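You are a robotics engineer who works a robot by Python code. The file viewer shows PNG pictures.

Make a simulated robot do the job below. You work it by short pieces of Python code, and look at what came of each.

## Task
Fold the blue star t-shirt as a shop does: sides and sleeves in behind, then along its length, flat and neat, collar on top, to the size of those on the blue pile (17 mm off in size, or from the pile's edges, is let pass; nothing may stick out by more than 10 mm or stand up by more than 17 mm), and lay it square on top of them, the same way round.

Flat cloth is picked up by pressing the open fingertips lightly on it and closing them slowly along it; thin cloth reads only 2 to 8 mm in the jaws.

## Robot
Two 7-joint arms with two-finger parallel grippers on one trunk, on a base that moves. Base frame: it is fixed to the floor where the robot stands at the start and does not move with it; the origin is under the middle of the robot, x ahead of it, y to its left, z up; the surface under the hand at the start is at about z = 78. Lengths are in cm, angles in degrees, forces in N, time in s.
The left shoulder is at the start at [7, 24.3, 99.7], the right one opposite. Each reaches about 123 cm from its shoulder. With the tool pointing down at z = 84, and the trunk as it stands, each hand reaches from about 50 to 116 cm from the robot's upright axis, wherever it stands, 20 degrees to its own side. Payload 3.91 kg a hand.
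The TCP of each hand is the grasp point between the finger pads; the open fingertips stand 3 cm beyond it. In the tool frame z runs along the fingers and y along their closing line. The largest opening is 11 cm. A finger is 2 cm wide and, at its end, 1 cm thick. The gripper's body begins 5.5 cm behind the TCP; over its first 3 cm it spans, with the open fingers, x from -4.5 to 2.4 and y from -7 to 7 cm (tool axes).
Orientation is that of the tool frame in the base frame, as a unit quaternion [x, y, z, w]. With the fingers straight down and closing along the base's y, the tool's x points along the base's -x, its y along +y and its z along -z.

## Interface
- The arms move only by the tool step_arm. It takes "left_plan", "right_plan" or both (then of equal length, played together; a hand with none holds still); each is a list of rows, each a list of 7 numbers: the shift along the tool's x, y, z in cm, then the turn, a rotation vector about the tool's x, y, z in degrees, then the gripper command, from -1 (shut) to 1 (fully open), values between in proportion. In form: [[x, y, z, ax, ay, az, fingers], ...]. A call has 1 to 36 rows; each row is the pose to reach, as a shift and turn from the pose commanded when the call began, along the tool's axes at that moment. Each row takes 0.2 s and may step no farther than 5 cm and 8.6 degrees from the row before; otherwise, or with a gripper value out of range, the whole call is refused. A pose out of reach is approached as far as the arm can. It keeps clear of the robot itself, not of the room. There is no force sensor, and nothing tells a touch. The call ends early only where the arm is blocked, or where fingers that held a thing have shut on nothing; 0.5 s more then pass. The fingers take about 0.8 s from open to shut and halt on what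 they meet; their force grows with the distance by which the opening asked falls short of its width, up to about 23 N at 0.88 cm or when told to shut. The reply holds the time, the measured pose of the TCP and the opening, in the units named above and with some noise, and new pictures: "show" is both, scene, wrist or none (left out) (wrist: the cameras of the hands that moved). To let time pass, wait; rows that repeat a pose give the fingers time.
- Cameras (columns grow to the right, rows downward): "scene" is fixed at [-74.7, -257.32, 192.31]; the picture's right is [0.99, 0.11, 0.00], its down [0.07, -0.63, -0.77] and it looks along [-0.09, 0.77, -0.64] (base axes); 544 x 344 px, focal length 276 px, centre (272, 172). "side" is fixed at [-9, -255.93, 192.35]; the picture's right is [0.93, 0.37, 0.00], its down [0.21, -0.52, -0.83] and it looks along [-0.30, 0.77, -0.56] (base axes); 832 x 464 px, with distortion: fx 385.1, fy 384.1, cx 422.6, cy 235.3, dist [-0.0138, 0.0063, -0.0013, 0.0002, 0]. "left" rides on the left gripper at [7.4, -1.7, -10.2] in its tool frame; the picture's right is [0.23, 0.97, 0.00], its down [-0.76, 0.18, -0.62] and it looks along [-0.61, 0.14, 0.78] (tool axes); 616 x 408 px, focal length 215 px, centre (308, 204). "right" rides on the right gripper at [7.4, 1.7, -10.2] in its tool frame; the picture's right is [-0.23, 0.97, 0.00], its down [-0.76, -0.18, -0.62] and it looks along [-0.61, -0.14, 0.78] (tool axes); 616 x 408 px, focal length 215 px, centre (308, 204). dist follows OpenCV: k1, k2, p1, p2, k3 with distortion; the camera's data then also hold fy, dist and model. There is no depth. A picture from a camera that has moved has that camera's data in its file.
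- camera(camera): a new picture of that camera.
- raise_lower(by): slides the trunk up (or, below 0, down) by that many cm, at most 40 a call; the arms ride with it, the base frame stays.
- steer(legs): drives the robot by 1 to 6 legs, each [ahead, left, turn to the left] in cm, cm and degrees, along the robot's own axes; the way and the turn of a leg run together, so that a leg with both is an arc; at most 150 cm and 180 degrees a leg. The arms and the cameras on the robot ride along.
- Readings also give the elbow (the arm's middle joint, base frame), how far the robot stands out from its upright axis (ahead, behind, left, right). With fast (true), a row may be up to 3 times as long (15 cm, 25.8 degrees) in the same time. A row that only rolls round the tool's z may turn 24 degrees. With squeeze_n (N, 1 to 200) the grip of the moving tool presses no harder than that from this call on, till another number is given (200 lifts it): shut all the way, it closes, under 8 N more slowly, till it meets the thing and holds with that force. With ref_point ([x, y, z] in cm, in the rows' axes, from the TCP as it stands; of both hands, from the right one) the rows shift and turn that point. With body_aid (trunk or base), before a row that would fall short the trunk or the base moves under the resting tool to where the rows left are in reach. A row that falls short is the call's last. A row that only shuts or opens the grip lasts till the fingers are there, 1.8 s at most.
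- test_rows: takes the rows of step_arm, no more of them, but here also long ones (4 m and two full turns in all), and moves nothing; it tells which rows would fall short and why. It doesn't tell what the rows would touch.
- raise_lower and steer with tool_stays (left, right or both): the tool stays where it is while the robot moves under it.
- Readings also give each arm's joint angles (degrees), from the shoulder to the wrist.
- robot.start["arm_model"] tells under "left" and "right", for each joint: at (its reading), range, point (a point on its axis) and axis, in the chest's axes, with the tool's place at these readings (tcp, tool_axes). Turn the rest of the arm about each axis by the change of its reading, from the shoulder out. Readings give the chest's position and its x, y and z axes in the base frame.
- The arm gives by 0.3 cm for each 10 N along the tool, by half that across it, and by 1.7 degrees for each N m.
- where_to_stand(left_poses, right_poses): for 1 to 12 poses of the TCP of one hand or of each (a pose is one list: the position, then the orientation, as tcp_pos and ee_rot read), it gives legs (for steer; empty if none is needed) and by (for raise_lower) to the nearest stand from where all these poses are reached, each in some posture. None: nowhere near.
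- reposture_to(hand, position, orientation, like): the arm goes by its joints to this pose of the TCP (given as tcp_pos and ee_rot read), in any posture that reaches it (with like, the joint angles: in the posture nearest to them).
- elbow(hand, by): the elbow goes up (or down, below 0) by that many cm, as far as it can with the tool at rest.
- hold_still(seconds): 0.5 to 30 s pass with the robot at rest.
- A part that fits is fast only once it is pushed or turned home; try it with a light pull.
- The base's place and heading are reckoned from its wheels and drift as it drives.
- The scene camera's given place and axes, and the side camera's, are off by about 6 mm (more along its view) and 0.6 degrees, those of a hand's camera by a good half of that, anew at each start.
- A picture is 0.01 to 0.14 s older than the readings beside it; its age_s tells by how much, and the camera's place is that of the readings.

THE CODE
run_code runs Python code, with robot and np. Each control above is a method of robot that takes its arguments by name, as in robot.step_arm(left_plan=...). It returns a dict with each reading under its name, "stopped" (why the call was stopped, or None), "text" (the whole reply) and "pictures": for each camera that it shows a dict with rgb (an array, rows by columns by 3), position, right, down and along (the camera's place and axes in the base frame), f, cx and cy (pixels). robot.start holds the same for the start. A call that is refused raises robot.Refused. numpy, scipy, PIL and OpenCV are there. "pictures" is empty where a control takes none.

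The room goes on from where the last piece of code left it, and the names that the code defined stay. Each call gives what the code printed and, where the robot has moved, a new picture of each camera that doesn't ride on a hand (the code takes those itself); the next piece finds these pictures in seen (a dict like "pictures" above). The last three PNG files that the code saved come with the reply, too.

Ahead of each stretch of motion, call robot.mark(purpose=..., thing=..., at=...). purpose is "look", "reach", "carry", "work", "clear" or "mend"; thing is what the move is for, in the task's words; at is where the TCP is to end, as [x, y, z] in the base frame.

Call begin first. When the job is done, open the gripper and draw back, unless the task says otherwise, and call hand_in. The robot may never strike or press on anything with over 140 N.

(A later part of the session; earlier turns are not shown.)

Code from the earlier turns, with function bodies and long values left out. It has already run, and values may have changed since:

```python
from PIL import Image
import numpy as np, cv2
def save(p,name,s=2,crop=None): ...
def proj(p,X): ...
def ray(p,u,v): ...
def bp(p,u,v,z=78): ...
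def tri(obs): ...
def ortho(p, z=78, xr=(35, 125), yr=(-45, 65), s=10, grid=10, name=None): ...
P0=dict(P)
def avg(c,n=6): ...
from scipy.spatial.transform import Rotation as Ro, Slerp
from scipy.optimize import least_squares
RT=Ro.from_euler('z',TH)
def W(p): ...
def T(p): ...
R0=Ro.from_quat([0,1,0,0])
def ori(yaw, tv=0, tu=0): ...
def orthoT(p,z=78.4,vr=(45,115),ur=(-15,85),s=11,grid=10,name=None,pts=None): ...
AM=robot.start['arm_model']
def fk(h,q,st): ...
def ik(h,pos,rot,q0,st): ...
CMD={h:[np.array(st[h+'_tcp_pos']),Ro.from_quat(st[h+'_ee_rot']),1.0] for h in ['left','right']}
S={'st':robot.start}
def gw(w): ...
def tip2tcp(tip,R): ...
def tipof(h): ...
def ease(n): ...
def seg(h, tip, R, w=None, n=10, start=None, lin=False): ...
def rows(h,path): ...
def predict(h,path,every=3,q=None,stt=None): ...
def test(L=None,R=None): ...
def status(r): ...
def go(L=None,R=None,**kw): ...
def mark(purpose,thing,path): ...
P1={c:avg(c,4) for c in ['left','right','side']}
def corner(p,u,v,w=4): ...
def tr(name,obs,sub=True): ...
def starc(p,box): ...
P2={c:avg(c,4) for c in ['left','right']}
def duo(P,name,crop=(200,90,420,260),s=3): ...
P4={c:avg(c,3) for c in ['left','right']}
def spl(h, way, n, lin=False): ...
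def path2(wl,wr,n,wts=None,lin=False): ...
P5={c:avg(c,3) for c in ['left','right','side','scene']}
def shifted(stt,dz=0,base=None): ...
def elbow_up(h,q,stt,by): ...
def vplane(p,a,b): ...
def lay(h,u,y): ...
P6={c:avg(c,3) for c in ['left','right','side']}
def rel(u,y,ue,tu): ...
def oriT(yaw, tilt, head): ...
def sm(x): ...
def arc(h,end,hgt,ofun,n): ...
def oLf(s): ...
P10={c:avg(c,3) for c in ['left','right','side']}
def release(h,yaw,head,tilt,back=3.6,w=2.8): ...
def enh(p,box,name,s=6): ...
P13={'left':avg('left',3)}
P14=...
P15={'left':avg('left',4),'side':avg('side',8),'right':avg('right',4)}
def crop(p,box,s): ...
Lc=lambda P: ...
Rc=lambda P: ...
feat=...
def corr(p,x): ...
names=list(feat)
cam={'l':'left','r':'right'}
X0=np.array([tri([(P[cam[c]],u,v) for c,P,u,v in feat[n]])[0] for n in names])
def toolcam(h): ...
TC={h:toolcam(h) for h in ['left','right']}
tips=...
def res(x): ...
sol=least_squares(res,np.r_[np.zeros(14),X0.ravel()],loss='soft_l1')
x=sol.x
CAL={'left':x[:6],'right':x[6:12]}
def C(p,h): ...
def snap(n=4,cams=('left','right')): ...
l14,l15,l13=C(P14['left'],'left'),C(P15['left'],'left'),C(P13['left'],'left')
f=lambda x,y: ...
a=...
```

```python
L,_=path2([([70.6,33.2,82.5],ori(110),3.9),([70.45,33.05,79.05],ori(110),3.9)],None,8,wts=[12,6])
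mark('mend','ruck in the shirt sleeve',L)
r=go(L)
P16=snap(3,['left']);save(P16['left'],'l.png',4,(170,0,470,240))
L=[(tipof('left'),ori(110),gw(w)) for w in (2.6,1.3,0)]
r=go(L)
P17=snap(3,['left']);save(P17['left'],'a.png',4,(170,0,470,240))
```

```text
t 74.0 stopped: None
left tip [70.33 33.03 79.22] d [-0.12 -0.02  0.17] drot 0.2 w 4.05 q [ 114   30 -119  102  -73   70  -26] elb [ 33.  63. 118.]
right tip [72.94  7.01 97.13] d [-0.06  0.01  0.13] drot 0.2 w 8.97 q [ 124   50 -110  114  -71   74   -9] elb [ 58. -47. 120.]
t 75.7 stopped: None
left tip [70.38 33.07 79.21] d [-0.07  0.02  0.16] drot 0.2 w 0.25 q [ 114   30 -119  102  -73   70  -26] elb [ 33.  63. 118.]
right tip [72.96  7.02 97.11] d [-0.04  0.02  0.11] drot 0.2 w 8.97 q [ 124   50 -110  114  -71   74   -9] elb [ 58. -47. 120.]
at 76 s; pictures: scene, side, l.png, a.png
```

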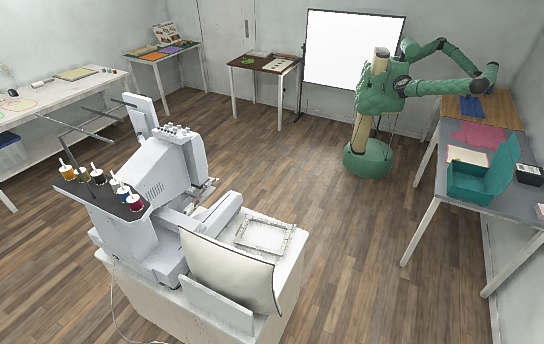

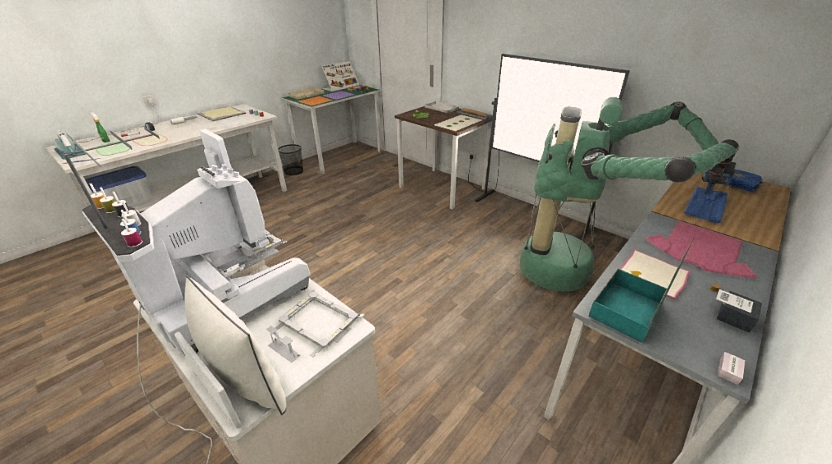

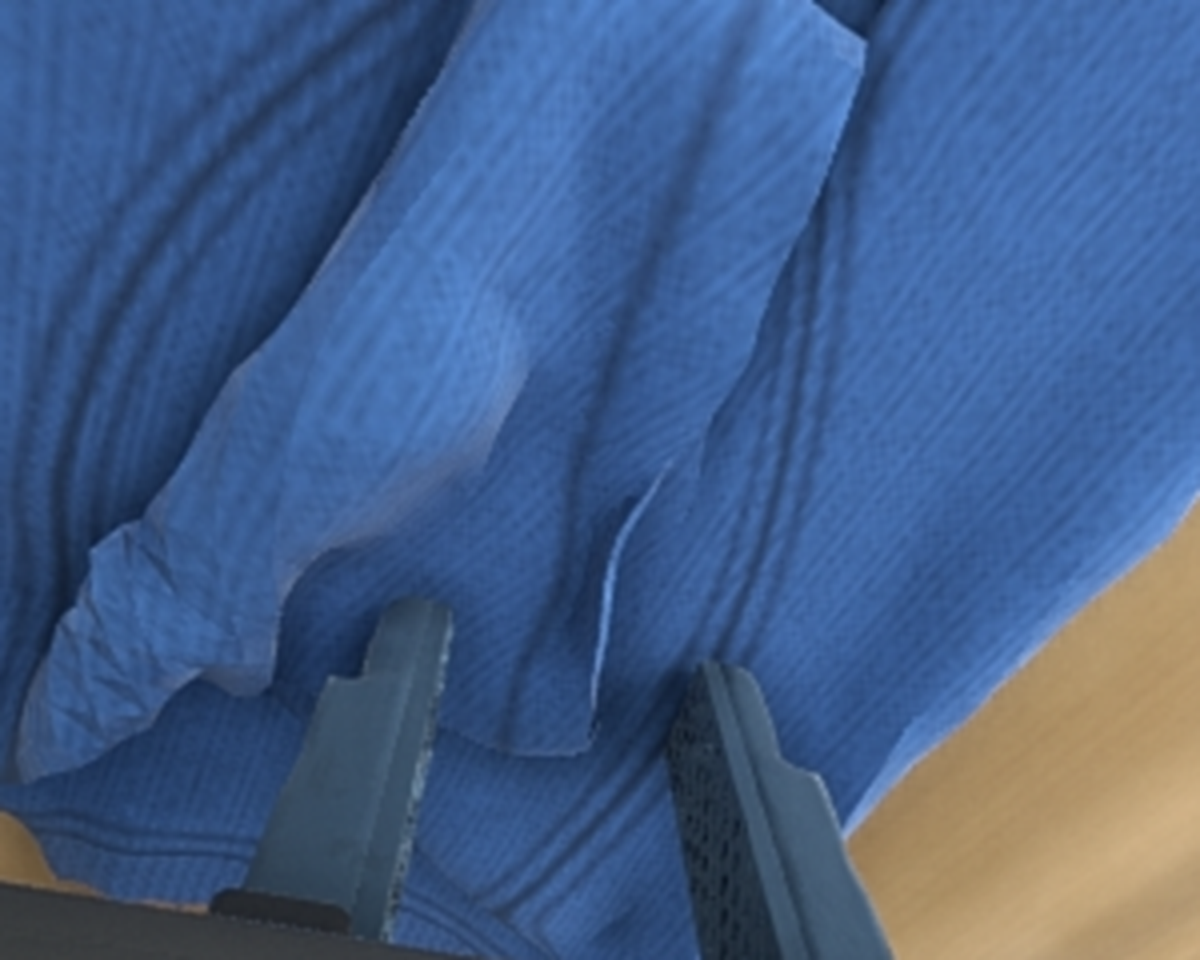

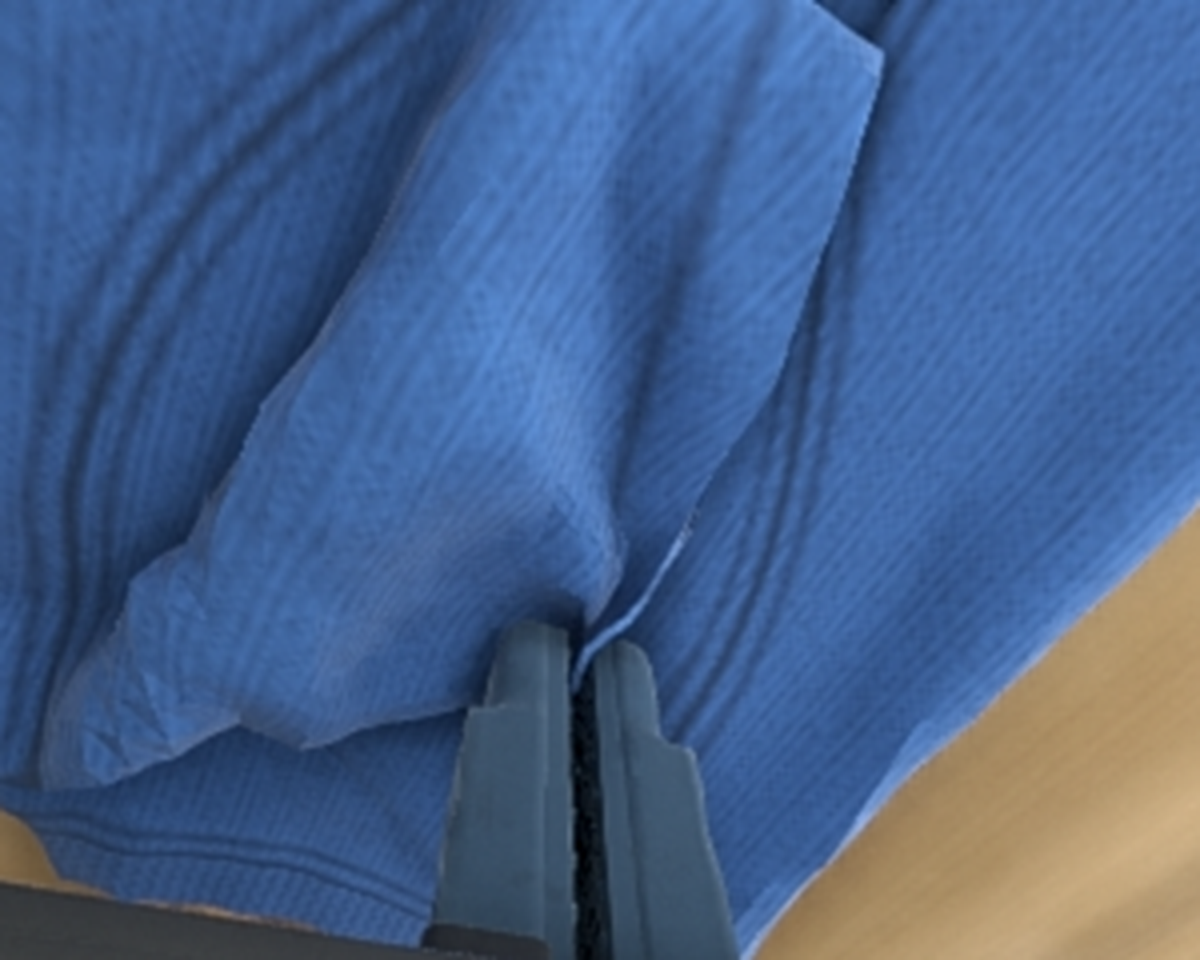

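```python
L,_=path2([([69.8,32.8,79.8],ori(112,6,2),None),([68.5,32.1,79.8],ori(115,14,6),None)],None,5,wts=[1,1.4])
r=go(L)
P18=snap(3,['left']);save(P18['left'],'l.png',4,(140,0,440,240));orthoT(P18['left'],z=79.3,vr=(60,86),ur=(20,46),s=38,grid=2,name='b.png')
```

```text
t 77.2 stopped: None
left tip [68.4  32.1  79.95] d [-0.1  -0.    0.15] drot 0.2 w 0.25 q [ 119   31 -123  113  -89   63   -6] elb [ 31.  63. 121.]
right tip [72.95  7.02 97.13] d [-0.05  0.02  0.13] drot 0.2 w 8.97 q [ 124   50 -110  114  -71   74  -10] elb [ 58. -47. 120.]
at 77 s; pictures: scene, side, l.png, b.png
```

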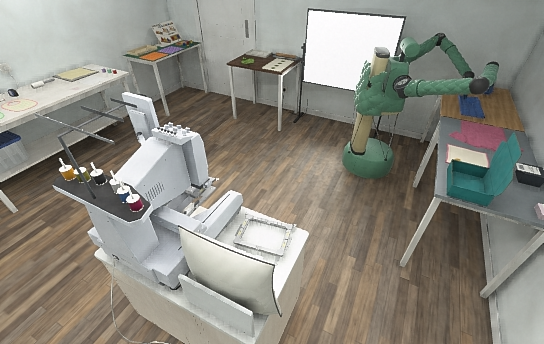

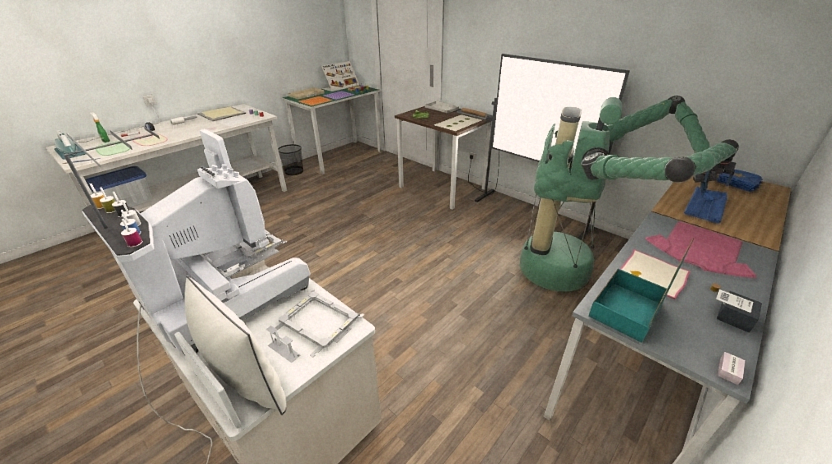

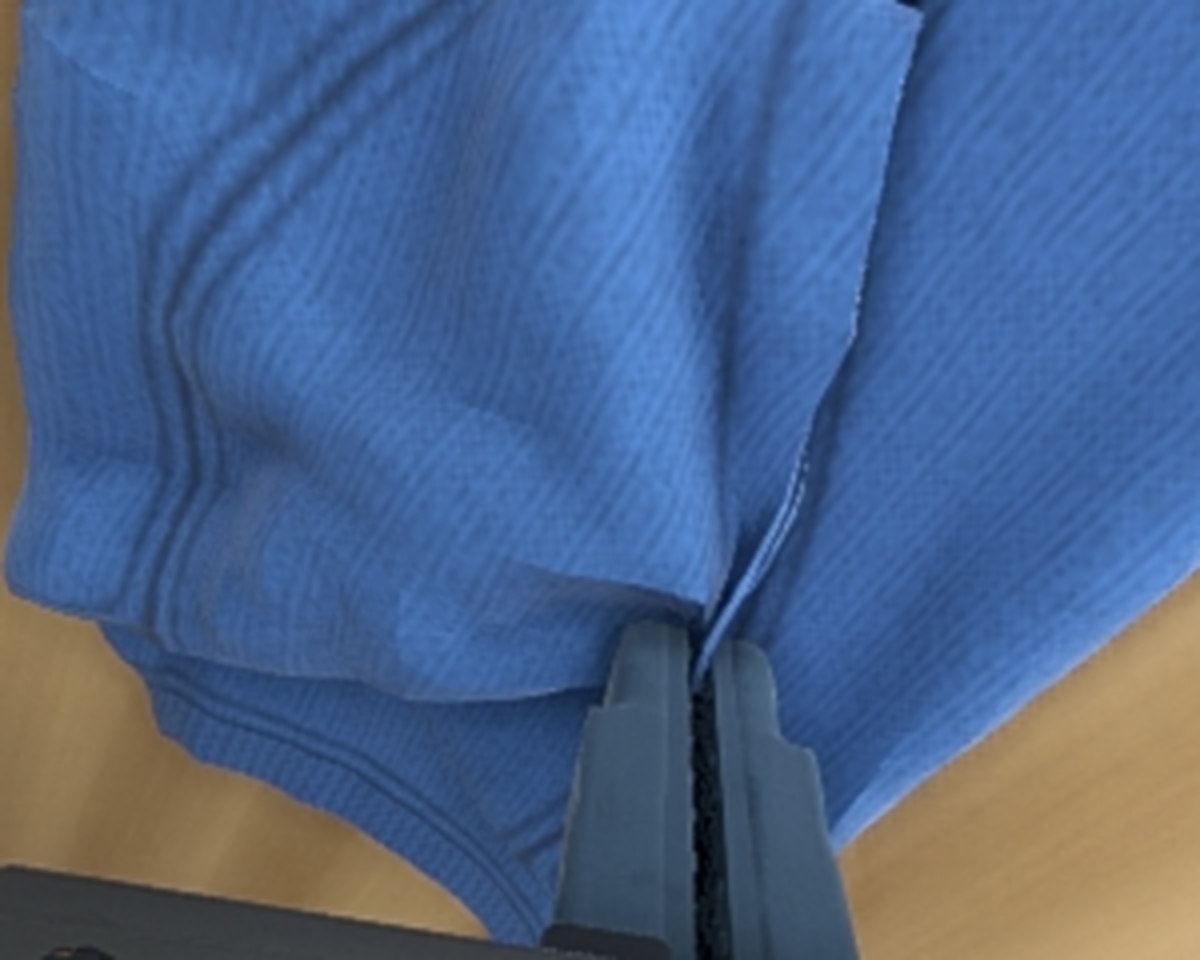

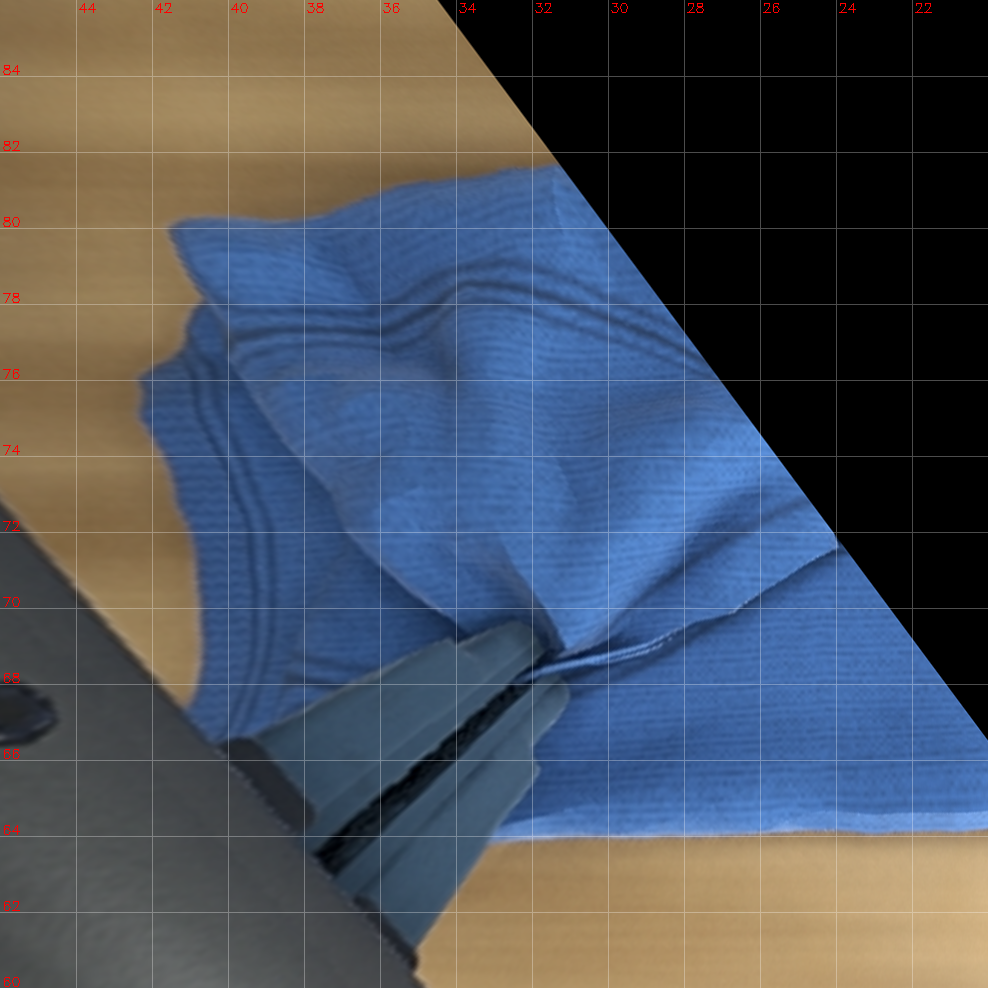

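```python
def ori2(yaw,out,fold,ax=0.0):
    # ax: heading of the hands' line. out: lean along that line; fold: lean across it (toward +u for ax=0)
    return RT*Ro.from_euler('z',ax,degrees=True)*Ro.from_euler('x',fold,degrees=True)*Ro.from_euler('y',-out,degrees=True)*Ro.from_euler('z',yaw,degrees=True)*R0
def test2(L,R):
    return robot.test_rows(left_plan=rows('left',L),right_plan=rows('right',R))['text']
for sp,al in [(4,0),(14.7,0),(14.7,8),(14.7,12),(14.7,16),(14.7,20)]:
    L,R=path2([([74,25,92],ori(70),4),([74+sp/2+5,6,88],ori2(0,-al,0,2.8),4),([74+sp/2,0,79],ori2(0,-al,0,2.8),4)],[([70,5,97],ori(-115),4),([74-sp/2-5,3,88],ori2(-180,al,0,2.8),4),([74-sp/2,0,79],ori2(-180,al,0,2.8),4)],24)
    print(sp,al,test2(L,R))
predict('left',L,6);predict('right',R,6)
save(avg('side',8),'s.png',10,(660,110,770,220));save(avg('right',3),'r.png',2)
```

```text
4 0 left hand would fall short: row 22 (row 22: the arm would meet the other arm; short by 2.1 cm and 0.0 degrees; the last pose is in reach with the trunk moved by 5.0 cm; with body_aid the robot looks for a place from which the rows are in reach)
right hand would fall short: row 21, 22 (row 21: the arm would meet the other arm; short by 0.4 cm and 0.0 degrees; another posture of the arm reaches the last pose; with body_aid the robot looks for a place from which the rows are in reach)
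14.7 0 every row is in reach
14.7 8 every row is in reach
14.7 12 every row is in reach
14.7 16 every row is in reach
14.7 20 every row is in reach
l 5 [71.5 28.4 89.3] q [ 118.   28. -114.  102.  -73.   73.  -44.] err 0.0 elb [ 33.  61. 122.]
l 11 [78.2 20.1 91.6] q [ 111.   16. -106.   83.  -63.   86.  -88.] err 0.0 elb [ 42.  53. 118.]
l 17 [86.1  8.1 88.8] q [ 102.   -4. -101.   54.  -61.  101. -132.] err 0.0 elb [ 51.  36. 110.]
l 23 [81.4 -0.  79. ] q [  97.   -7. -102.   60.  -62.   96. -131.] err 0.0 elb [ 52.  34. 106.]
r 5 [71.5  5.7 97. ] q [ 126.   47. -113.  113.  -68.   80.    5.] err 0.0 elb [ 58. -45. 122.]
r 11 [67.3  4.4 96. ] q [ 131.   47. -117.  120.  -70.   78.   39.] err 0.0 elb [ 56. -45. 124.]
r 17 [61.9  3.4 89.6] q [ 133.   46. -124.  134.  -88.   72.   91.] err 0.0 elb [ 56. -45. 125.]
r 23 [66.6 -0.  79. ] q [ 126.   49. -131.  133. -103.   67.   99.] err 0.0 elb [ 58. -46. 120.]
at 77 s; pictures: scene, side, s.png, r.png
```

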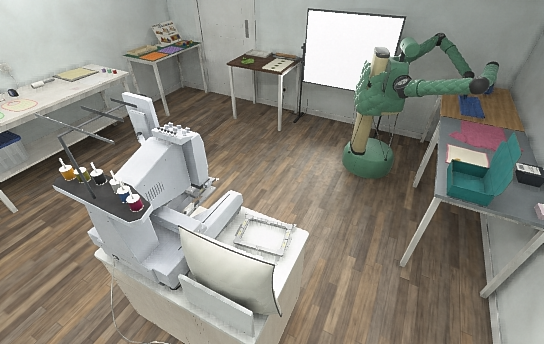

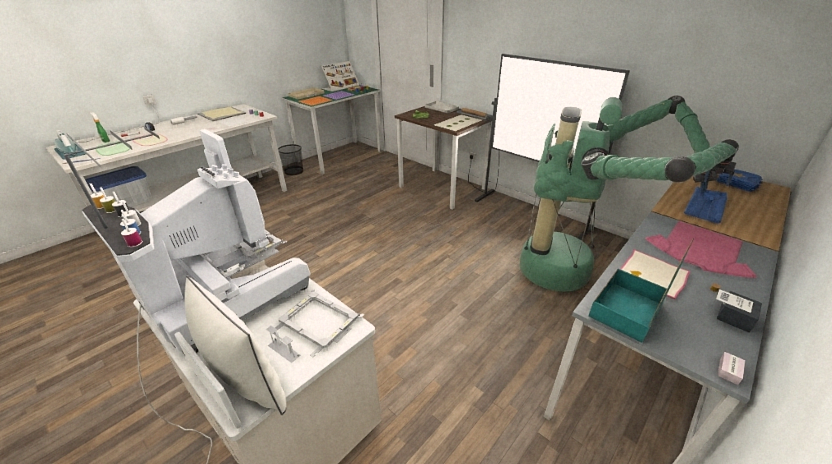

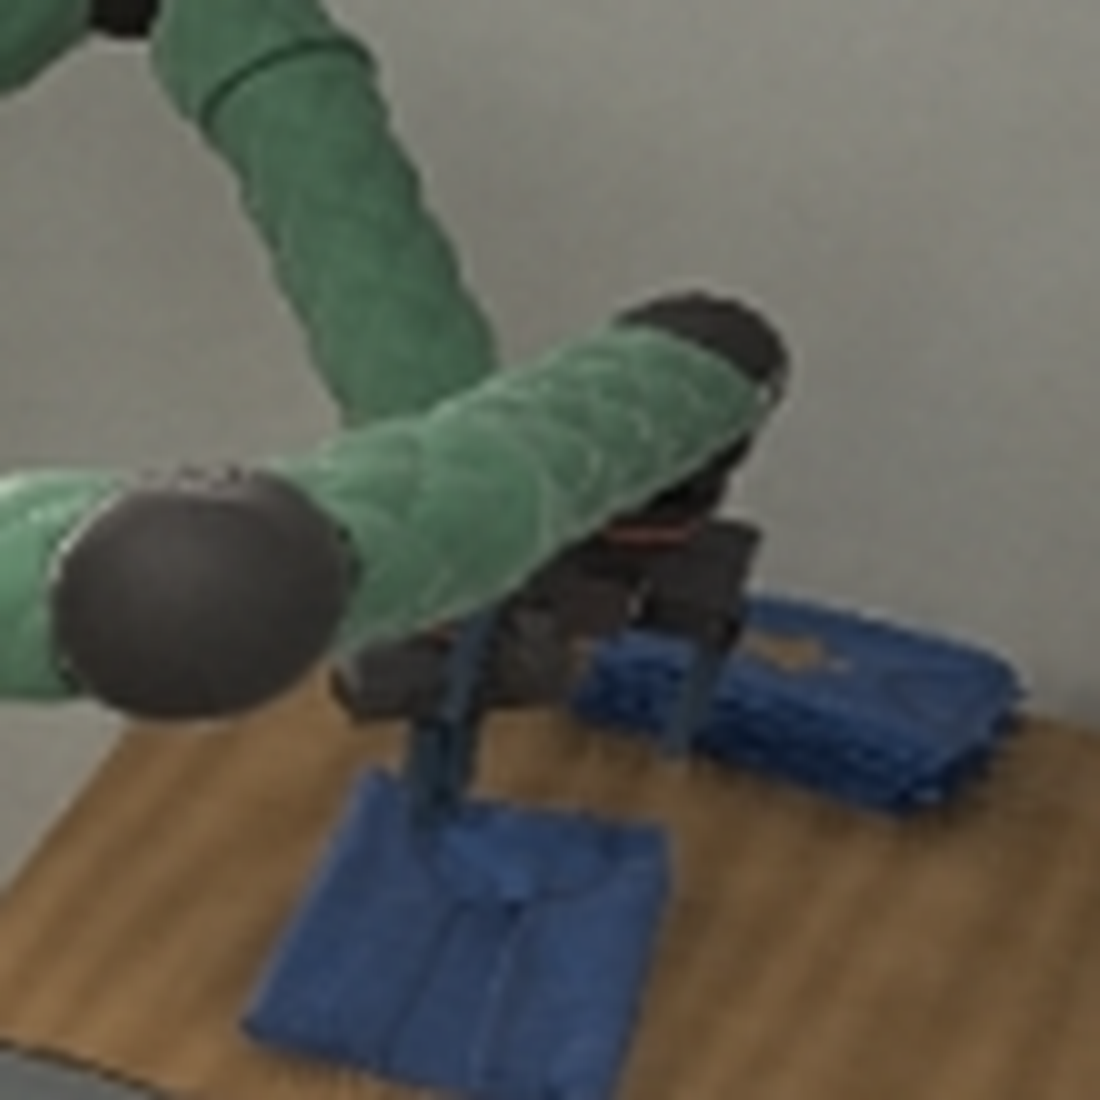

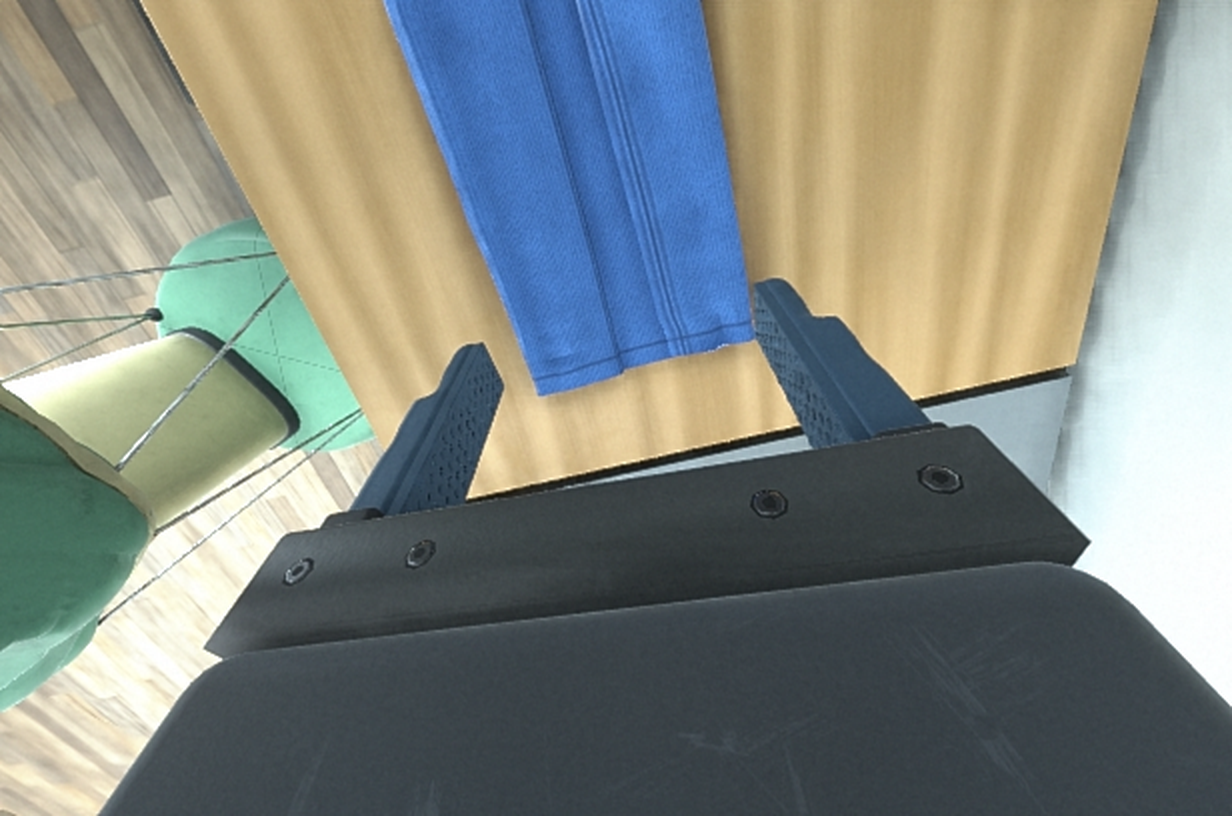

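```python
def segd(p1,q1,p2,q2):
    t=np.linspace(0,1,25)[:,None];A=p1+(q1-p1)*t;B=p2+(q2-p2)*t
    return np.min(np.linalg.norm(A[:,None]-B[None],axis=2))
def sim(L,R,stt=None,qL=None,qR=None,every=1,quiet=False):
    stt=stt or S['st'];qL=np.array(stt['left_joint angles']) if qL is None else qL;qR=np.array(stt['right_joint angles']) if qR is None else qR
    out=[]
    for i,(l,r_) in enumerate(zip(L,R)):
        qL,eL=ik('left',tip2tcp(l[0],l[1]),l[1],qL,stt);qR,eR=ik('right',tip2tcp(r_[0],r_[1]),r_[1],qR,stt)
        a=fk('left',qL,stt);b=fk('right',qR,stt)
        d=min(segd(a[2][3],a[2][5],b[2][5],b[2][6]),segd(a[2][3],a[2][5],b[2][3],b[2][5]),segd(b[2][3],b[2][5],a[2][5],a[2][6]))
        out.append((eL,eR,d,T(a[2][3])[1]))
        if not quiet and (i%every==every-1 or i==len(L)-1): print(i,np.round(l[0]),qL.round().astype(int),T(a[2][3]).round(),'%.1f'%eL,'|',qR.round().astype(int),T(b[2][3]).round(),'%.1f'%eR,'d %.1f'%d)
    return qL,qR,np.array(out)
def mk(seq):
    L=[(np.array(s[0],float),s[1],0) for s in seq];R=[(np.array(s[2],float),s[3],0) for s in seq];return L,R
def two(c,ax,fold,sp=14.7,aL=12,aR=12):
    d=np.array([np.cos(np.radians(ax)),np.sin(np.radians(ax)),0]);c=np.array(c,float)
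    return (c+d*sp/2,ori2(0,-aL,fold,ax),c-d*sp/2,ori2(-180,aR,fold,ax))
pre=[([74,25,92],ori(70),[70,5,97],ori(-115)),([82,10,90],ori(25),[66,2,90],ori(-160))]
for ft in (40,30):
    seq=pre+[two([74,0,79],2.8,0),two([73.8,5,87],2.8,0),two([73,20,93],2.8,-10),two([72.5,33,88],2.8,-ft*.8),two([72.2,39,80],2.8,-ft),two([72.2,42,88],2.8,-15),two([72.2,40,79],2.8,0),two([72.2,38,102],2.8,0)]
    L,R=mk(seq);print(test2(L,R));sim(L,R)
```

```text
every row is in reach
0 [74. 25. 92.] [ 114   23 -107   94  -68   82  -64] [ 37.  58. 120.] 0.0 | [ 128   45 -116  113  -65   83   15] [ 58. -43. 123.] 0.0 d 20.4
1 [82. 10. 90.] [ 108    7 -102   78  -70   84 -106] [ 46.  45. 116.] 0.0 | [ 130   48 -124  122  -68   75   63] [ 57. -46. 123.] 0.0 d 16.9
2 [81.  0. 79.] [  98   -4 -102   67  -68   89 -128] [ 51.  36. 107.] 0.0 | [ 124   50 -129  129  -93   68   92] [ 58. -47. 119.] 0.0 d 18.0
3 [81.  5. 87.] [ 103    1 -100   69  -65   94 -130] [ 49.  40. 111.] 0.0 | [ 128   45 -124  126  -83   71   91] [ 58. -43. 123.] 0.0 d 17.2
4 [80. 20. 93.] [ 103   16  -95   74  -62   94 -138] [ 44.  53. 112.] 0.0 | [ 128   24 -118  111  -72   81   92] [ 60. -25. 129.] 0.0 d 14.6
5 [80. 33. 88.] [  93   29  -88   74  -54   90 -154] [ 37.  63. 103.] 0.0 | [ 121    1 -121   90  -68   96   88] [ 59.  -2. 126.] 0.0 d 9.9
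6 [80. 39. 80.] [  86   32  -87   70  -52   88 -164] [35. 65. 97.] 0.0 | [ 113  -10 -125   78  -69  100   86] [ 57.   7. 119.] 0.0 d 6.9
7 [80. 42. 88.] [  98   30  -94   72  -64   97 -155] [ 36.  64. 106.] 0.0 | [ 118    0 -115   85  -70   86   91] [ 59.  -1. 124.] 0.0 d 8.5
8 [80. 40. 79.] [  97   26 -102   75  -75   94 -149] [ 39.  61. 105.] 0.0 | [ 113    7 -116   96  -81   68  100] [ 64.  -7. 119.] 0.0 d 11.1
9 [ 80.  38. 102.] [ 109   23  -96   69  -68  108 -149] [ 39.  58. 116.] 0.0 | [ 124   11 -106   92  -69   82   92] [ 60. -12. 129.] 0.0 d 10.1
every row is in reach
0 [74. 25. 92.] [ 114   23 -107   94  -68   82  -64] [ 37.  58. 120.] 0.0 | [ 128   45 -116  113  -65   83   15] [ 58. -43. 123.] 0.0 d 20.4
1 [82. 10. 90.] [ 108    7 -102   78  -70   84 -106] [ 46.  45. 116.] 0.0 | [ 130   48 -124  122  -68   75   63] [ 57. -46. 123.] 0.0 d 16.9
2 [81.  0. 79.] [  98   -4 -102   67  -68   89 -128] [ 51.  36. 107.] 0.0 | [ 124   50 -129  129  -93   68   92] [ 58. -47. 119.] 0.0 d 18.0
3 [81.  5. 87.] [ 103    1 -100   69  -65   94 -130] [ 49.  40. 111.] 0.0 | [ 128   45 -124  126  -83   71   91] [ 58. -43. 123.] 0.0 d 17.2
4 [80. 20. 93.] [ 103   16  -95   74  -62   94 -138] [ 44.  53. 112.] 0.0 | [ 128   24 -118  111  -72   81   92] [ 60. -25. 129.] 0.0 d 14.6
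5 [80. 33. 88.] [  96   27  -92   74  -58   91 -151] [ 38.  62. 105.] 0.0 | [ 121    4 -119   93  -69   90   90] [ 60.  -5. 126.] 0.0 d 10.5
6 [80. 39. 80.] [  90   31  -91   72  -58   89 -160] [ 36.  65. 100.] 0.0 | [ 114   -6 -122   83  -70   92   89] [ 59.   4. 120.] 0.0 d 8.0
7 [80. 42. 88.] [  99   30  -95   72  -64   96 -155] [ 36.  64. 107.] 0.0 | [ 118   -1 -115   85  -70   85   91] [ 59.  -1. 124.] 0.0 d 8.5
8 [80. 40. 79.] [  98   26 -102   75  -75   94 -149] [ 39.  61. 106.] 0.0 | [ 113    7 -117   96  -80   68  100] [ 63.  -7. 119.] 0.0 d 11.1
9 [ 80.  38. 102.] [ 110   23  -97   69  -67  107 -149] [ 38.  58. 116.] 0.0 | [ 125   11 -107   92  -68   81   92] [ 59. -12. 129.] 0.0 d 10.0
at 77 s; pictures: scene, side
```

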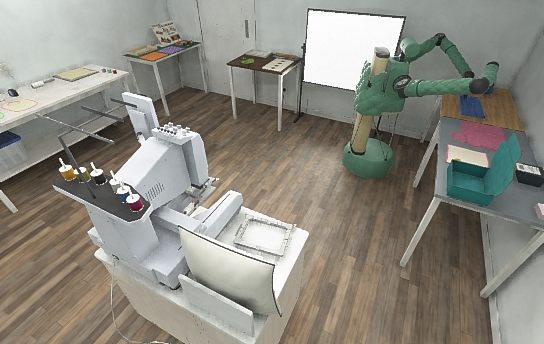

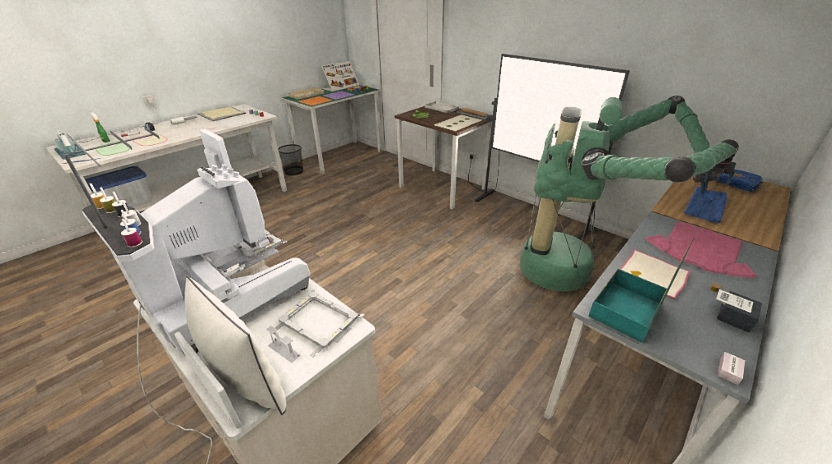

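```python
def fkfast(h,q,Rc,pc):
    m=AMc[h];R=np.eye(3);t=np.zeros(3);pts=np.zeros((7,3));ax=np.zeros((7,3))
    for i in range(7):
        a=m['a'][i];p=m['p'][i];pts[i]=R@p+t;ax[i]=R@a
        th=np.radians(q[i]-m['at'][i]);K=m['K'][i];Ri=np.eye(3)+np.sin(th)*K+(1-np.cos(th))*K@K
        t=R@(p-Ri@p)+t;R=R@Ri
    return Rc@(R@m['tcp']+t)+pc,Rc@R@m['ta'],pts@Rc.T+pc,ax@Rc.T
AMc={}
for h in AM:
    a=np.array(AM[h]['axis']);a/=np.linalg.norm(a,axis=1)[:,None]
    AMc[h]=dict(a=a,p=np.array(AM[h]['point']),at=np.array(AM[h]['at']),K=[np.array([[0,-x[2],x[1]],[x[2],0,-x[0]],[-x[1],x[0],0]]) for x in a],tcp=np.array(AM[h]['tcp']),ta=Ro.from_matrix(np.array(AM[h]['tool_axes']).T).as_matrix(),rng=np.array(AM[h]['range']))
def ikf(h,pos,Rm,q,Rc,pc,ez=None,it=25):
    q=q.copy();rng=AMc[h]['rng']
    for k in range(it):
        p,R,pts,ax=fkfast(h,q,Rc,pc)
        e=np.r_[pos-p,30*cv2.Rodrigues(Rm@R.T)[0].ravel()];J=np.vstack([np.cross(ax,p-pts).T,30*ax.T])
        if ez is not None:
            e=np.r_[e,.3*(ez-pts[3][2])];row=np.r_[np.cross(ax[:3],pts[3]-pts[:3])[:,2],0,0,0,0];J=np.vstack([J,.3*row])
        if np.linalg.norm(e)<.03:break
        dq=np.degrees(J.T@np.linalg.solve(J@J.T+1.*np.eye(len(e)),e));dq*=min(1,8/np.abs(dq).max());q=np.clip(q+dq,rng[:,0],rng[:,1])
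    return q,np.linalg.norm(e[:6]),pts
seq=pre+[two([74,0,79],2.8,0),two([73.8,5,87],2.8,0),two([73,20,93],2.8,-10),two([72.5,33,88],2.8,-28),two([72.2,39,80],2.8,-35),two([72.2,42,88],2.8,-15),two([72.2,40,79],2.8,0),two([72.2,38,100],8,0),two([71,50,108],40,0),two([70,66,107],85,10,aL=5,aR=19),two([80,66.5,96],85,25,aL=5,aR=19),two([90,66,85],85,38,aL=5,aR=19),two([93,66,90],85,25,aL=5,aR=19)]
Ls,Rs=mk(seq);TG={'left':[(tip2tcp(t,R),R.as_matrix()) for t,R,g in Ls],'right':[(tip2tcp(t,R),R.as_matrix()) for t,R,g in Rs]}
def evalb(base,dz,up,i0=0,i1=99,show=False):
    s=shifted(S['st'],dz,base);Rc=np.array(s['chest axes']).T;pc=np.array(s['chest position']);q={h:np.array(S['st'][h+'_joint angles']) for h in TG};o=[]
    for i in range(i0,min(i1,len(Ls))):
        pt={};er=0;mg=99
        for h in TG:
            q[h],e,pt[h]=ikf(h,*TG[h][i],q[h],Rc,pc,it=40)
            if i==i0 and h=='left' and up: q[h],e,pt[h]=ikf(h,*TG[h][i],q[h],Rc,pc,ez=pt[h][3][2]+up)
            er=max(er,e);mg=min(mg,(q[h]-AMc[h]['rng'][:,0]).min(),(AMc[h]['rng'][:,1]-q[h]).min())
        a,b=pt['left'],pt['right'];d=min(segd(a[3],a[5],b[5],b[6]),segd(a[3],a[5],b[3],b[5]),segd(b[3],b[5],a[5],a[6]))
        el=T(a[3]);wb=segd(T(a[1]),el,np.array([4,65,60.]),np.array([2,65,140.]))
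        o.append((er,d,el[1],wb,mg))
        if show: print(i,Ls[i][0].round(),q['left'].round().astype(int),el.round(),q['right'].round().astype(int),T(b[3]).round(),np.round(o[-1],1))
    o=np.array(o);return o[:,0].max(),o[:,1].min(),o[:,2].max(),o[:,3].min(),o[:,4].min()
resu=[]
for dv in (8,14,20):
  for du_ in (-8,0,8):
    for dh in (-10,5,20):
      for dz in (0,15):
        for up in (0,10,18):
            e=evalb((dv,du_,dh),dz,up);resu.append(((dv,du_,dh,dz,up),e))
sc=lambda e:min(e[1]-12,76-e[2],e[3]-10,e[4]/2)-10*max(0,e[0]-.2)
for k,e in sorted(resu,key=lambda x:-sc(x[1]))[:14]: print(k,np.round(e,1))
```

```text
(14, 8, -10, 0, 18) [ 0.  15.1 80.3 19.5  0. ]
(20, 0, -10, 15, 10) [ 0.6 15.  78.5 22.   0. ]
(20, 0, -10, 15, 0) [ 0.6 14.3 78.9 22.2  0. ]
(14, 8, -10, 0, 10) [ 0.  15.  83.1 19.9  0.4]
(14, 8, -10, 0, 0) [ 0.2 14.8 84.4 20.5  0. ]
(14, 8, -10, 15, 10) [ 0.  16.3 84.7 19.6  3.1]
(14, 8, -10, 15, 0) [ 0.  15.7 85.7 19.6  3.1]
(20, -8, 5, 15, 10) [ 1.2 11.4 67.1 22.4  0. ]
(20, -8, 5, 15, 18) [ 1.3 11.4 67.  22.5  0. ]
(20, -8, 5, 15, 0) [ 1.2 10.5 68.5 21.8  0.1]
(20, 0, -10, 0, 18) [ 1.7 13.2 75.7 22.3  0. ]
(20, 0, -10, 0, 10) [ 1.7 13.  77.2 23.   0. ]
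(20, 0, -10, 0, 0) [ 1.7 12.8 77.4 23.3  0. ]
(14, 8, -10, 15, 18) [ 1.2 16.8 83.2 19.8  0. ]
at 77 s; pictures: none, as the robot has not moved
```

```python
resu=[]
for dv in (0,6,12,18):
  for du_ in (-8,0,8):
    for dh in (-20,-10,0,10):
      for dz in (0,12):
        for up in (0,12):
            e=evalb((dv,du_,dh),dz,up,0,10);resu.append(((dv,du_,dh,dz,up),e))
for k,e in sorted(resu,key=lambda x:-sc(x[1]))[:12]: print(k,np.round(e,1))
print([(k,np.round(e,1)) for k,e in resu if k[:3]==(0,0,0)])
res2=[]
for dv in (8,14,20):
  for du_ in (0,8,16):
    for dh in (0,10,20,30):
      for dz in (0,12):
            e=evalb((dv,du_,dh),dz,0,11,99);res2.append(((dv,du_,dh,dz),e))
for k,e in sorted(res2,key=lambda x:-sc(x[1]))[:12]: print(k,np.round(e,1))
```

```text
(6, 8, 0, 12, 12) [ 0.  13.3 73.6 22.7  6.1]
(0, 8, -10, 12, 12) [ 0.  13.  72.2 22.4  6.6]
(12, 0, 0, 12, 12) [ 0.  12.6 70.8 28.2  3.2]
(6, 8, 0, 0, 12) [ 0.  12.3 74.2 21.9  4.3]
(6, 8, 0, 12, 0) [ 0.  12.3 74.3 22.   6.1]
(6, 8, -10, 12, 12) [ 0.  14.5 75.7 24.8  8.4]
(0, 8, -10, 12, 0) [ 0.  12.1 73.2 21.6  9.3]
(6, 8, 0, 0, 0) [ 0.  12.  75.  21.5  4.3]
(6, 0, -10, 12, 12) [ 0.  12.4 69.6 28.   0. ]
(12, 0, -10, 0, 12) [ 0.1 12.  72.9 28.9  0. ]
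(12, 0, -10, 12, 0) [ 0.1 12.7 73.2 29.4  0. ]
(12, 0, -10, 12, 12) [ 0.1 13.6 72.4 30.2  0. ]
[((0, 0, 0, 0, 0), array([ 0. ,  7.5, 65.2, 23.7,  9.1])), ((0, 0, 0, 0, 12), array([ 0. ,  8. , 64.1, 24.3,  2.7])), ((0, 0, 0, 12, 0), array([ 0. ,  8.1, 64.3, 24.4,  3.8])), ((0, 0, 0, 12, 12), array([ 0.1,  9.2, 63.8, 25. ,  0. ]))]
(20, 0, 10, 12) [ 0.  19.3 74.3 19.9  1. ]
(20, 0, 0, 0) [ 0.1 20.7 75.2 21.2  0. ]
(20, 0, 0, 12) [ 0.  21.1 76.7 20.7  5.9]
(20, 8, 10, 0) [ 0.2 21.3 80.  18.5  0. ]
(20, 8, 10, 12) [ 0.  21.6 81.8 18.5  4.4]
(14, 8, 0, 12) [ 0.  21.3 82.8 17.7  3.5]
(20, 8, 0, 0) [ 0.  22.1 82.8 20.4  0.6]
(14, 8, 0, 0) [ 0.4 21.  81.1 17.8  0. ]
(20, 8, 0, 12) [ 0.  22.3 84.3 20.2  8.1]
(20, 8, 20, 12) [ 0.8 19.3 79.  17.3  0. ]
(14, 0, 0, 12) [ 1.2 17.7 75.2 19.2  0. ]
(20, 16, 20, 12) [ 0.  21.8 86.1 15.5  2.3]
at 77 s; pictures: none, as the robot has not moved
```

```python
def setseq(seq):
    global Ls,Rs,TG
    Ls,Rs=mk(seq);TG={'left':[(tip2tcp(t,R),R.as_matrix()) for t,R,g in Ls],'right':[(tip2tcp(t,R),R.as_matrix()) for t,R,g in Rs]}
k4=dict(aL=5,aR=19)
seq=pre+[two([74,0,79],2.8,0),two([73.8,5,87],2.8,0),two([73,20,93],2.8,-10),two([72.5,33,88],2.8,-25),two([72.2,39,80],2.8,-30),two([72.2,42,88],2.8,-15),two([72.2,40,79],2.8,0,**k4),two([72.2,36,100],15,0,**k4),two([73,48,108],50,10,**k4),two([71,66,107],85,25,**k4),two([80,66.5,96],85,28,**k4),two([90,66,85],85,30,**k4),two([93,66,90],85,15,**k4)]
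setseq(seq);resu=[]
for dv in (13,16,19):
  for du_ in (-3,0,3):
    for dh in (-12,-6,0,6):
      for dz in (8,16,24):
        for up in (0,10):
            e=evalb((dv,du_,dh),dz,up);resu.append(((dv,du_,dh,dz,up),e))
best=sorted(resu,key=lambda x:-sc(x[1]))
for k,e in best[:12]: print(k,np.round(e,1))
k=best[0][0];evalb(k[:3],k[3],k[4],show=True)
```

```text
(13, 0, 0, 24, 10) [ 0.2 14.6 71.  25.8  4.8]
(13, 3, 0, 24, 10) [ 0.  15.2 73.8 24.6  4.7]
(16, 0, 0, 24, 10) [ 0.  15.2 72.2 26.6  3.9]
(16, 0, -6, 16, 10) [ 0.  14.6 73.9 25.6  3.8]
(19, -3, 0, 24, 0) [ 0.  14.2 72.7 26.6  3.6]
(16, -3, 0, 24, 0) [ 0.  13.6 71.7 26.   5.9]
(13, 0, 0, 24, 0) [ 0.2 13.6 73.6 24.2  6.6]
(13, 0, 0, 16, 10) [ 0.  13.5 70.7 24.9  3.7]
(16, -3, 0, 24, 10) [ 0.  14.5 69.3 27.8  3. ]
(19, -3, 0, 24, 10) [ 0.  15.1 70.3 28.3  2.9]
(16, 0, 0, 24, 0) [ 0.  14.3 74.7 25.   3.9]
(16, -3, 0, 16, 10) [ 0.  13.3 69.4 26.6  2.7]
0 [74. 25. 92.] [ 120   18 -138  114  -72   47  -53] [ 51.  54. 148.] [ 114   43 -124  132  -87   66   37] [ 76. -41. 139.] [ 0.  20.4 54.1 37.6  8.9]
1 [82. 10. 90.] [ 110    6 -127   99  -72   54  -93] [ 59.  45. 140.] [ 109   45 -128  136  -98   64   88] [ 77. -41. 135.] [ 0.  17.8 44.6 40.4  7.8]
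2 [81.  0. 79.] [  96   -4 -124   85  -67   62 -119] [ 64.  37. 127.] [  97   44 -133  136 -128   66  119] [ 78. -40. 126.] [ 0.  21.7 37.  40.8  7.9]
3 [81.  5. 87.] [ 102    3 -122   91  -65   65 -121] [ 62.  42. 133.] [ 104   40 -127  137 -116   69  119] [ 79. -37. 132.] [ 0.  21.4 42.3 40.6  6.6]
4 [80. 20. 93.] [ 104   21 -119   98  -62   65 -134] [ 54.  58. 135.] [ 106   19 -117  124  -95   78  119] [ 80. -17. 136.] [ 0.  19.3 57.7 37.2 20.2]
5 [80. 33. 88.] [  96   36 -116   94  -56   64 -155] [ 45.  68. 127.] [ 101   -1 -118  101  -85   88  112] [ 77.   1. 132.] [ 0.  15.8 67.7 31.9 16.7]
6 [80. 39. 80.] [  88   39 -115   88  -54   63 -167] [ 43.  69. 121.] [  94  -10 -122   87  -85   90  108] [ 73.   9. 125.] [ 0.  14.6 69.4 30.5  4.8]
7 [80. 42. 88.] [ 100   38 -121   93  -62   68 -155] [ 43.  69. 129.] [  99   -5 -115   94  -88   82  112] [ 75.   5. 130.] [ 0.  14.6 68.9 30.8 16.7]
8 [80. 40. 79.] [ 100   31 -130   96  -80   59 -138] [ 48.  65. 129.] [  95   -2 -122  102 -109   68  128] [ 77.   2. 127.] [ 0.  18.3 64.8 33.8 17.4]
9 [ 79.  38. 100.] [ 114   34 -124  103  -69   70 -126] [ 44.  66. 141.] [ 111   10 -113  117  -98   70  112] [ 78.  -9. 142.] [ 0.  19.6 65.5 32.1 22.6]
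10 [ 78.  54. 108.] [ 122   39 -131   95  -64   81 -107] [ 37.  68. 145.] [ 108   14 -104  108  -89   59   66] [ 79. -13. 140.] [ 0.  21.9 68.2 28.4 15.8]
11 [ 72.  73. 107.] [ 122   44 -141   79  -58   95  -95] [ 34.  71. 143.] [ 92   0 -91  74 -65  67   8] [ 78.   1. 126.] [ 0.  22.5 71.  25.8  5.9]
12 [81. 74. 96.] [ 107   33 -139   59  -55   94 -101] [ 46.  66. 134.] [ 84  -2 -92  59 -64  70  -6] [ 76.   3. 118.] [ 0.  22.1 66.2 32.6  7.7]
13 [91. 73. 85.] [  83   12 -137   10  -53  104 -118] [ 59.  50. 113.] [ 77 -12 -91  27 -62  77 -28] [ 71.  10. 112.] [ 0.2 18.3 50.1 39.4  8.3]
14 [94. 73. 90.] [  94   22 -134   34  -52   87 -110] [ 54.  59. 125.] [ 83  -8 -96  39 -69  69 -22] [ 74.   7. 117.] [ 0.  21.3 59.  36.8 13. ]
at 77 s; pictures: none, as the robot has not moved
```

```python
def sync(r,hs):
    for h in hs:
        CMD[h][0]=np.array(r[h+'_tcp_pos'])-W([-.08,.02,.14]);CMD[h][1]=Ro.from_quat(r[h+'_ee_rot'])
L,_=path2([([68.9,32.3,79.9],ori(115,14,6),0),([69.0,32.35,80.0],ori(115,14,6),3.0),([67.6,31.8,80.3],ori(113,12,4),3.4),([67.0,31.0,83.5],ori(103,5,-4),5)],None,9,wts=[1,3,2,4])
mark('clear','shirt sleeve',L)
r=go(L)
robot.mark(purpose='reach',thing='blue star t-shirt hem',at=[float(x) for x in W([84,30,106.5]).round(1)])
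r=robot.raise_lower(by=20,tool_stays='right');print(r['text']);sync(r,['left']);status(r)
P19=snap(4);orthoT(P19['left'],z=79.2,vr=(58,88),ur=(14,48),s=32,grid=2,name='b.png');save(P19['left'],'l.png')
```

```text
t 79.6 stopped: None
left tip [66.91 31.06 83.66] d [-0.09  0.06  0.16] drot 0.2 w 5.0 q [ 118   34 -117  110  -74   66  -29] elb [ 29.  65. 120.]
right tip [72.95  7.02 97.12] d [-0.05  0.02  0.12] drot 0.2 w 8.97 q [ 124   50 -110  114  -71   74  -10] elb [ 58. -47. 120.]
time_s: 83.1
left_tcp_pos: [73.27, 7.22, 106.53]
left_ee_rot: [-0.666, 0.744, -0.056, -0.007]
left_grip_width: 5.0
left_joint angles: [117.7, 34.3, -117.5, 109.8, -73.5, 66.1, -28.4]
left_elbow: [49.0, 52.0, 139.8]
right_tcp_pos: [70.63, -18.26, 99.97]
right_ee_rot: [0.812, 0.572, 0.117, -0.029]
right_grip_width: 8.97
right_joint angles: [112.7, 49.6, -118.4, 118.6, -86.8, 60.4, -4.2]
right_elbow: [42.3, -63.3, 132.6]
trunk travel left (down, up): [-64.2, 29.8]
robot x, y, heading: [0.04, -0.19, -0.2]
stands out: [79.0, 27.0, 61.0, 73.0]
chest position: [1.16, -0.12, 119.66]
chest axes: [[1.0, 0.0, -0.0097], [0.0, 1.0, 0.001], [0.0097, -0.001, 1.0]]
t 83.1 stopped: None
left tip [ 66.95  31.02 103.55] d [-0.08  0.02  0.14] drot 0.0 w 5.0 q [ 118   34 -118  110  -74   66  -28] elb [ 29.  65. 140.]
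right tip [72.94  6.98 97.06] d [-0.06 -0.02  0.06] drot 0.2 w 8.97 q [ 113   50 -118  119  -87   60   -4] elb [ 61. -46. 133.]
at 83 s; pictures: scene, side, b.png, l.png
```

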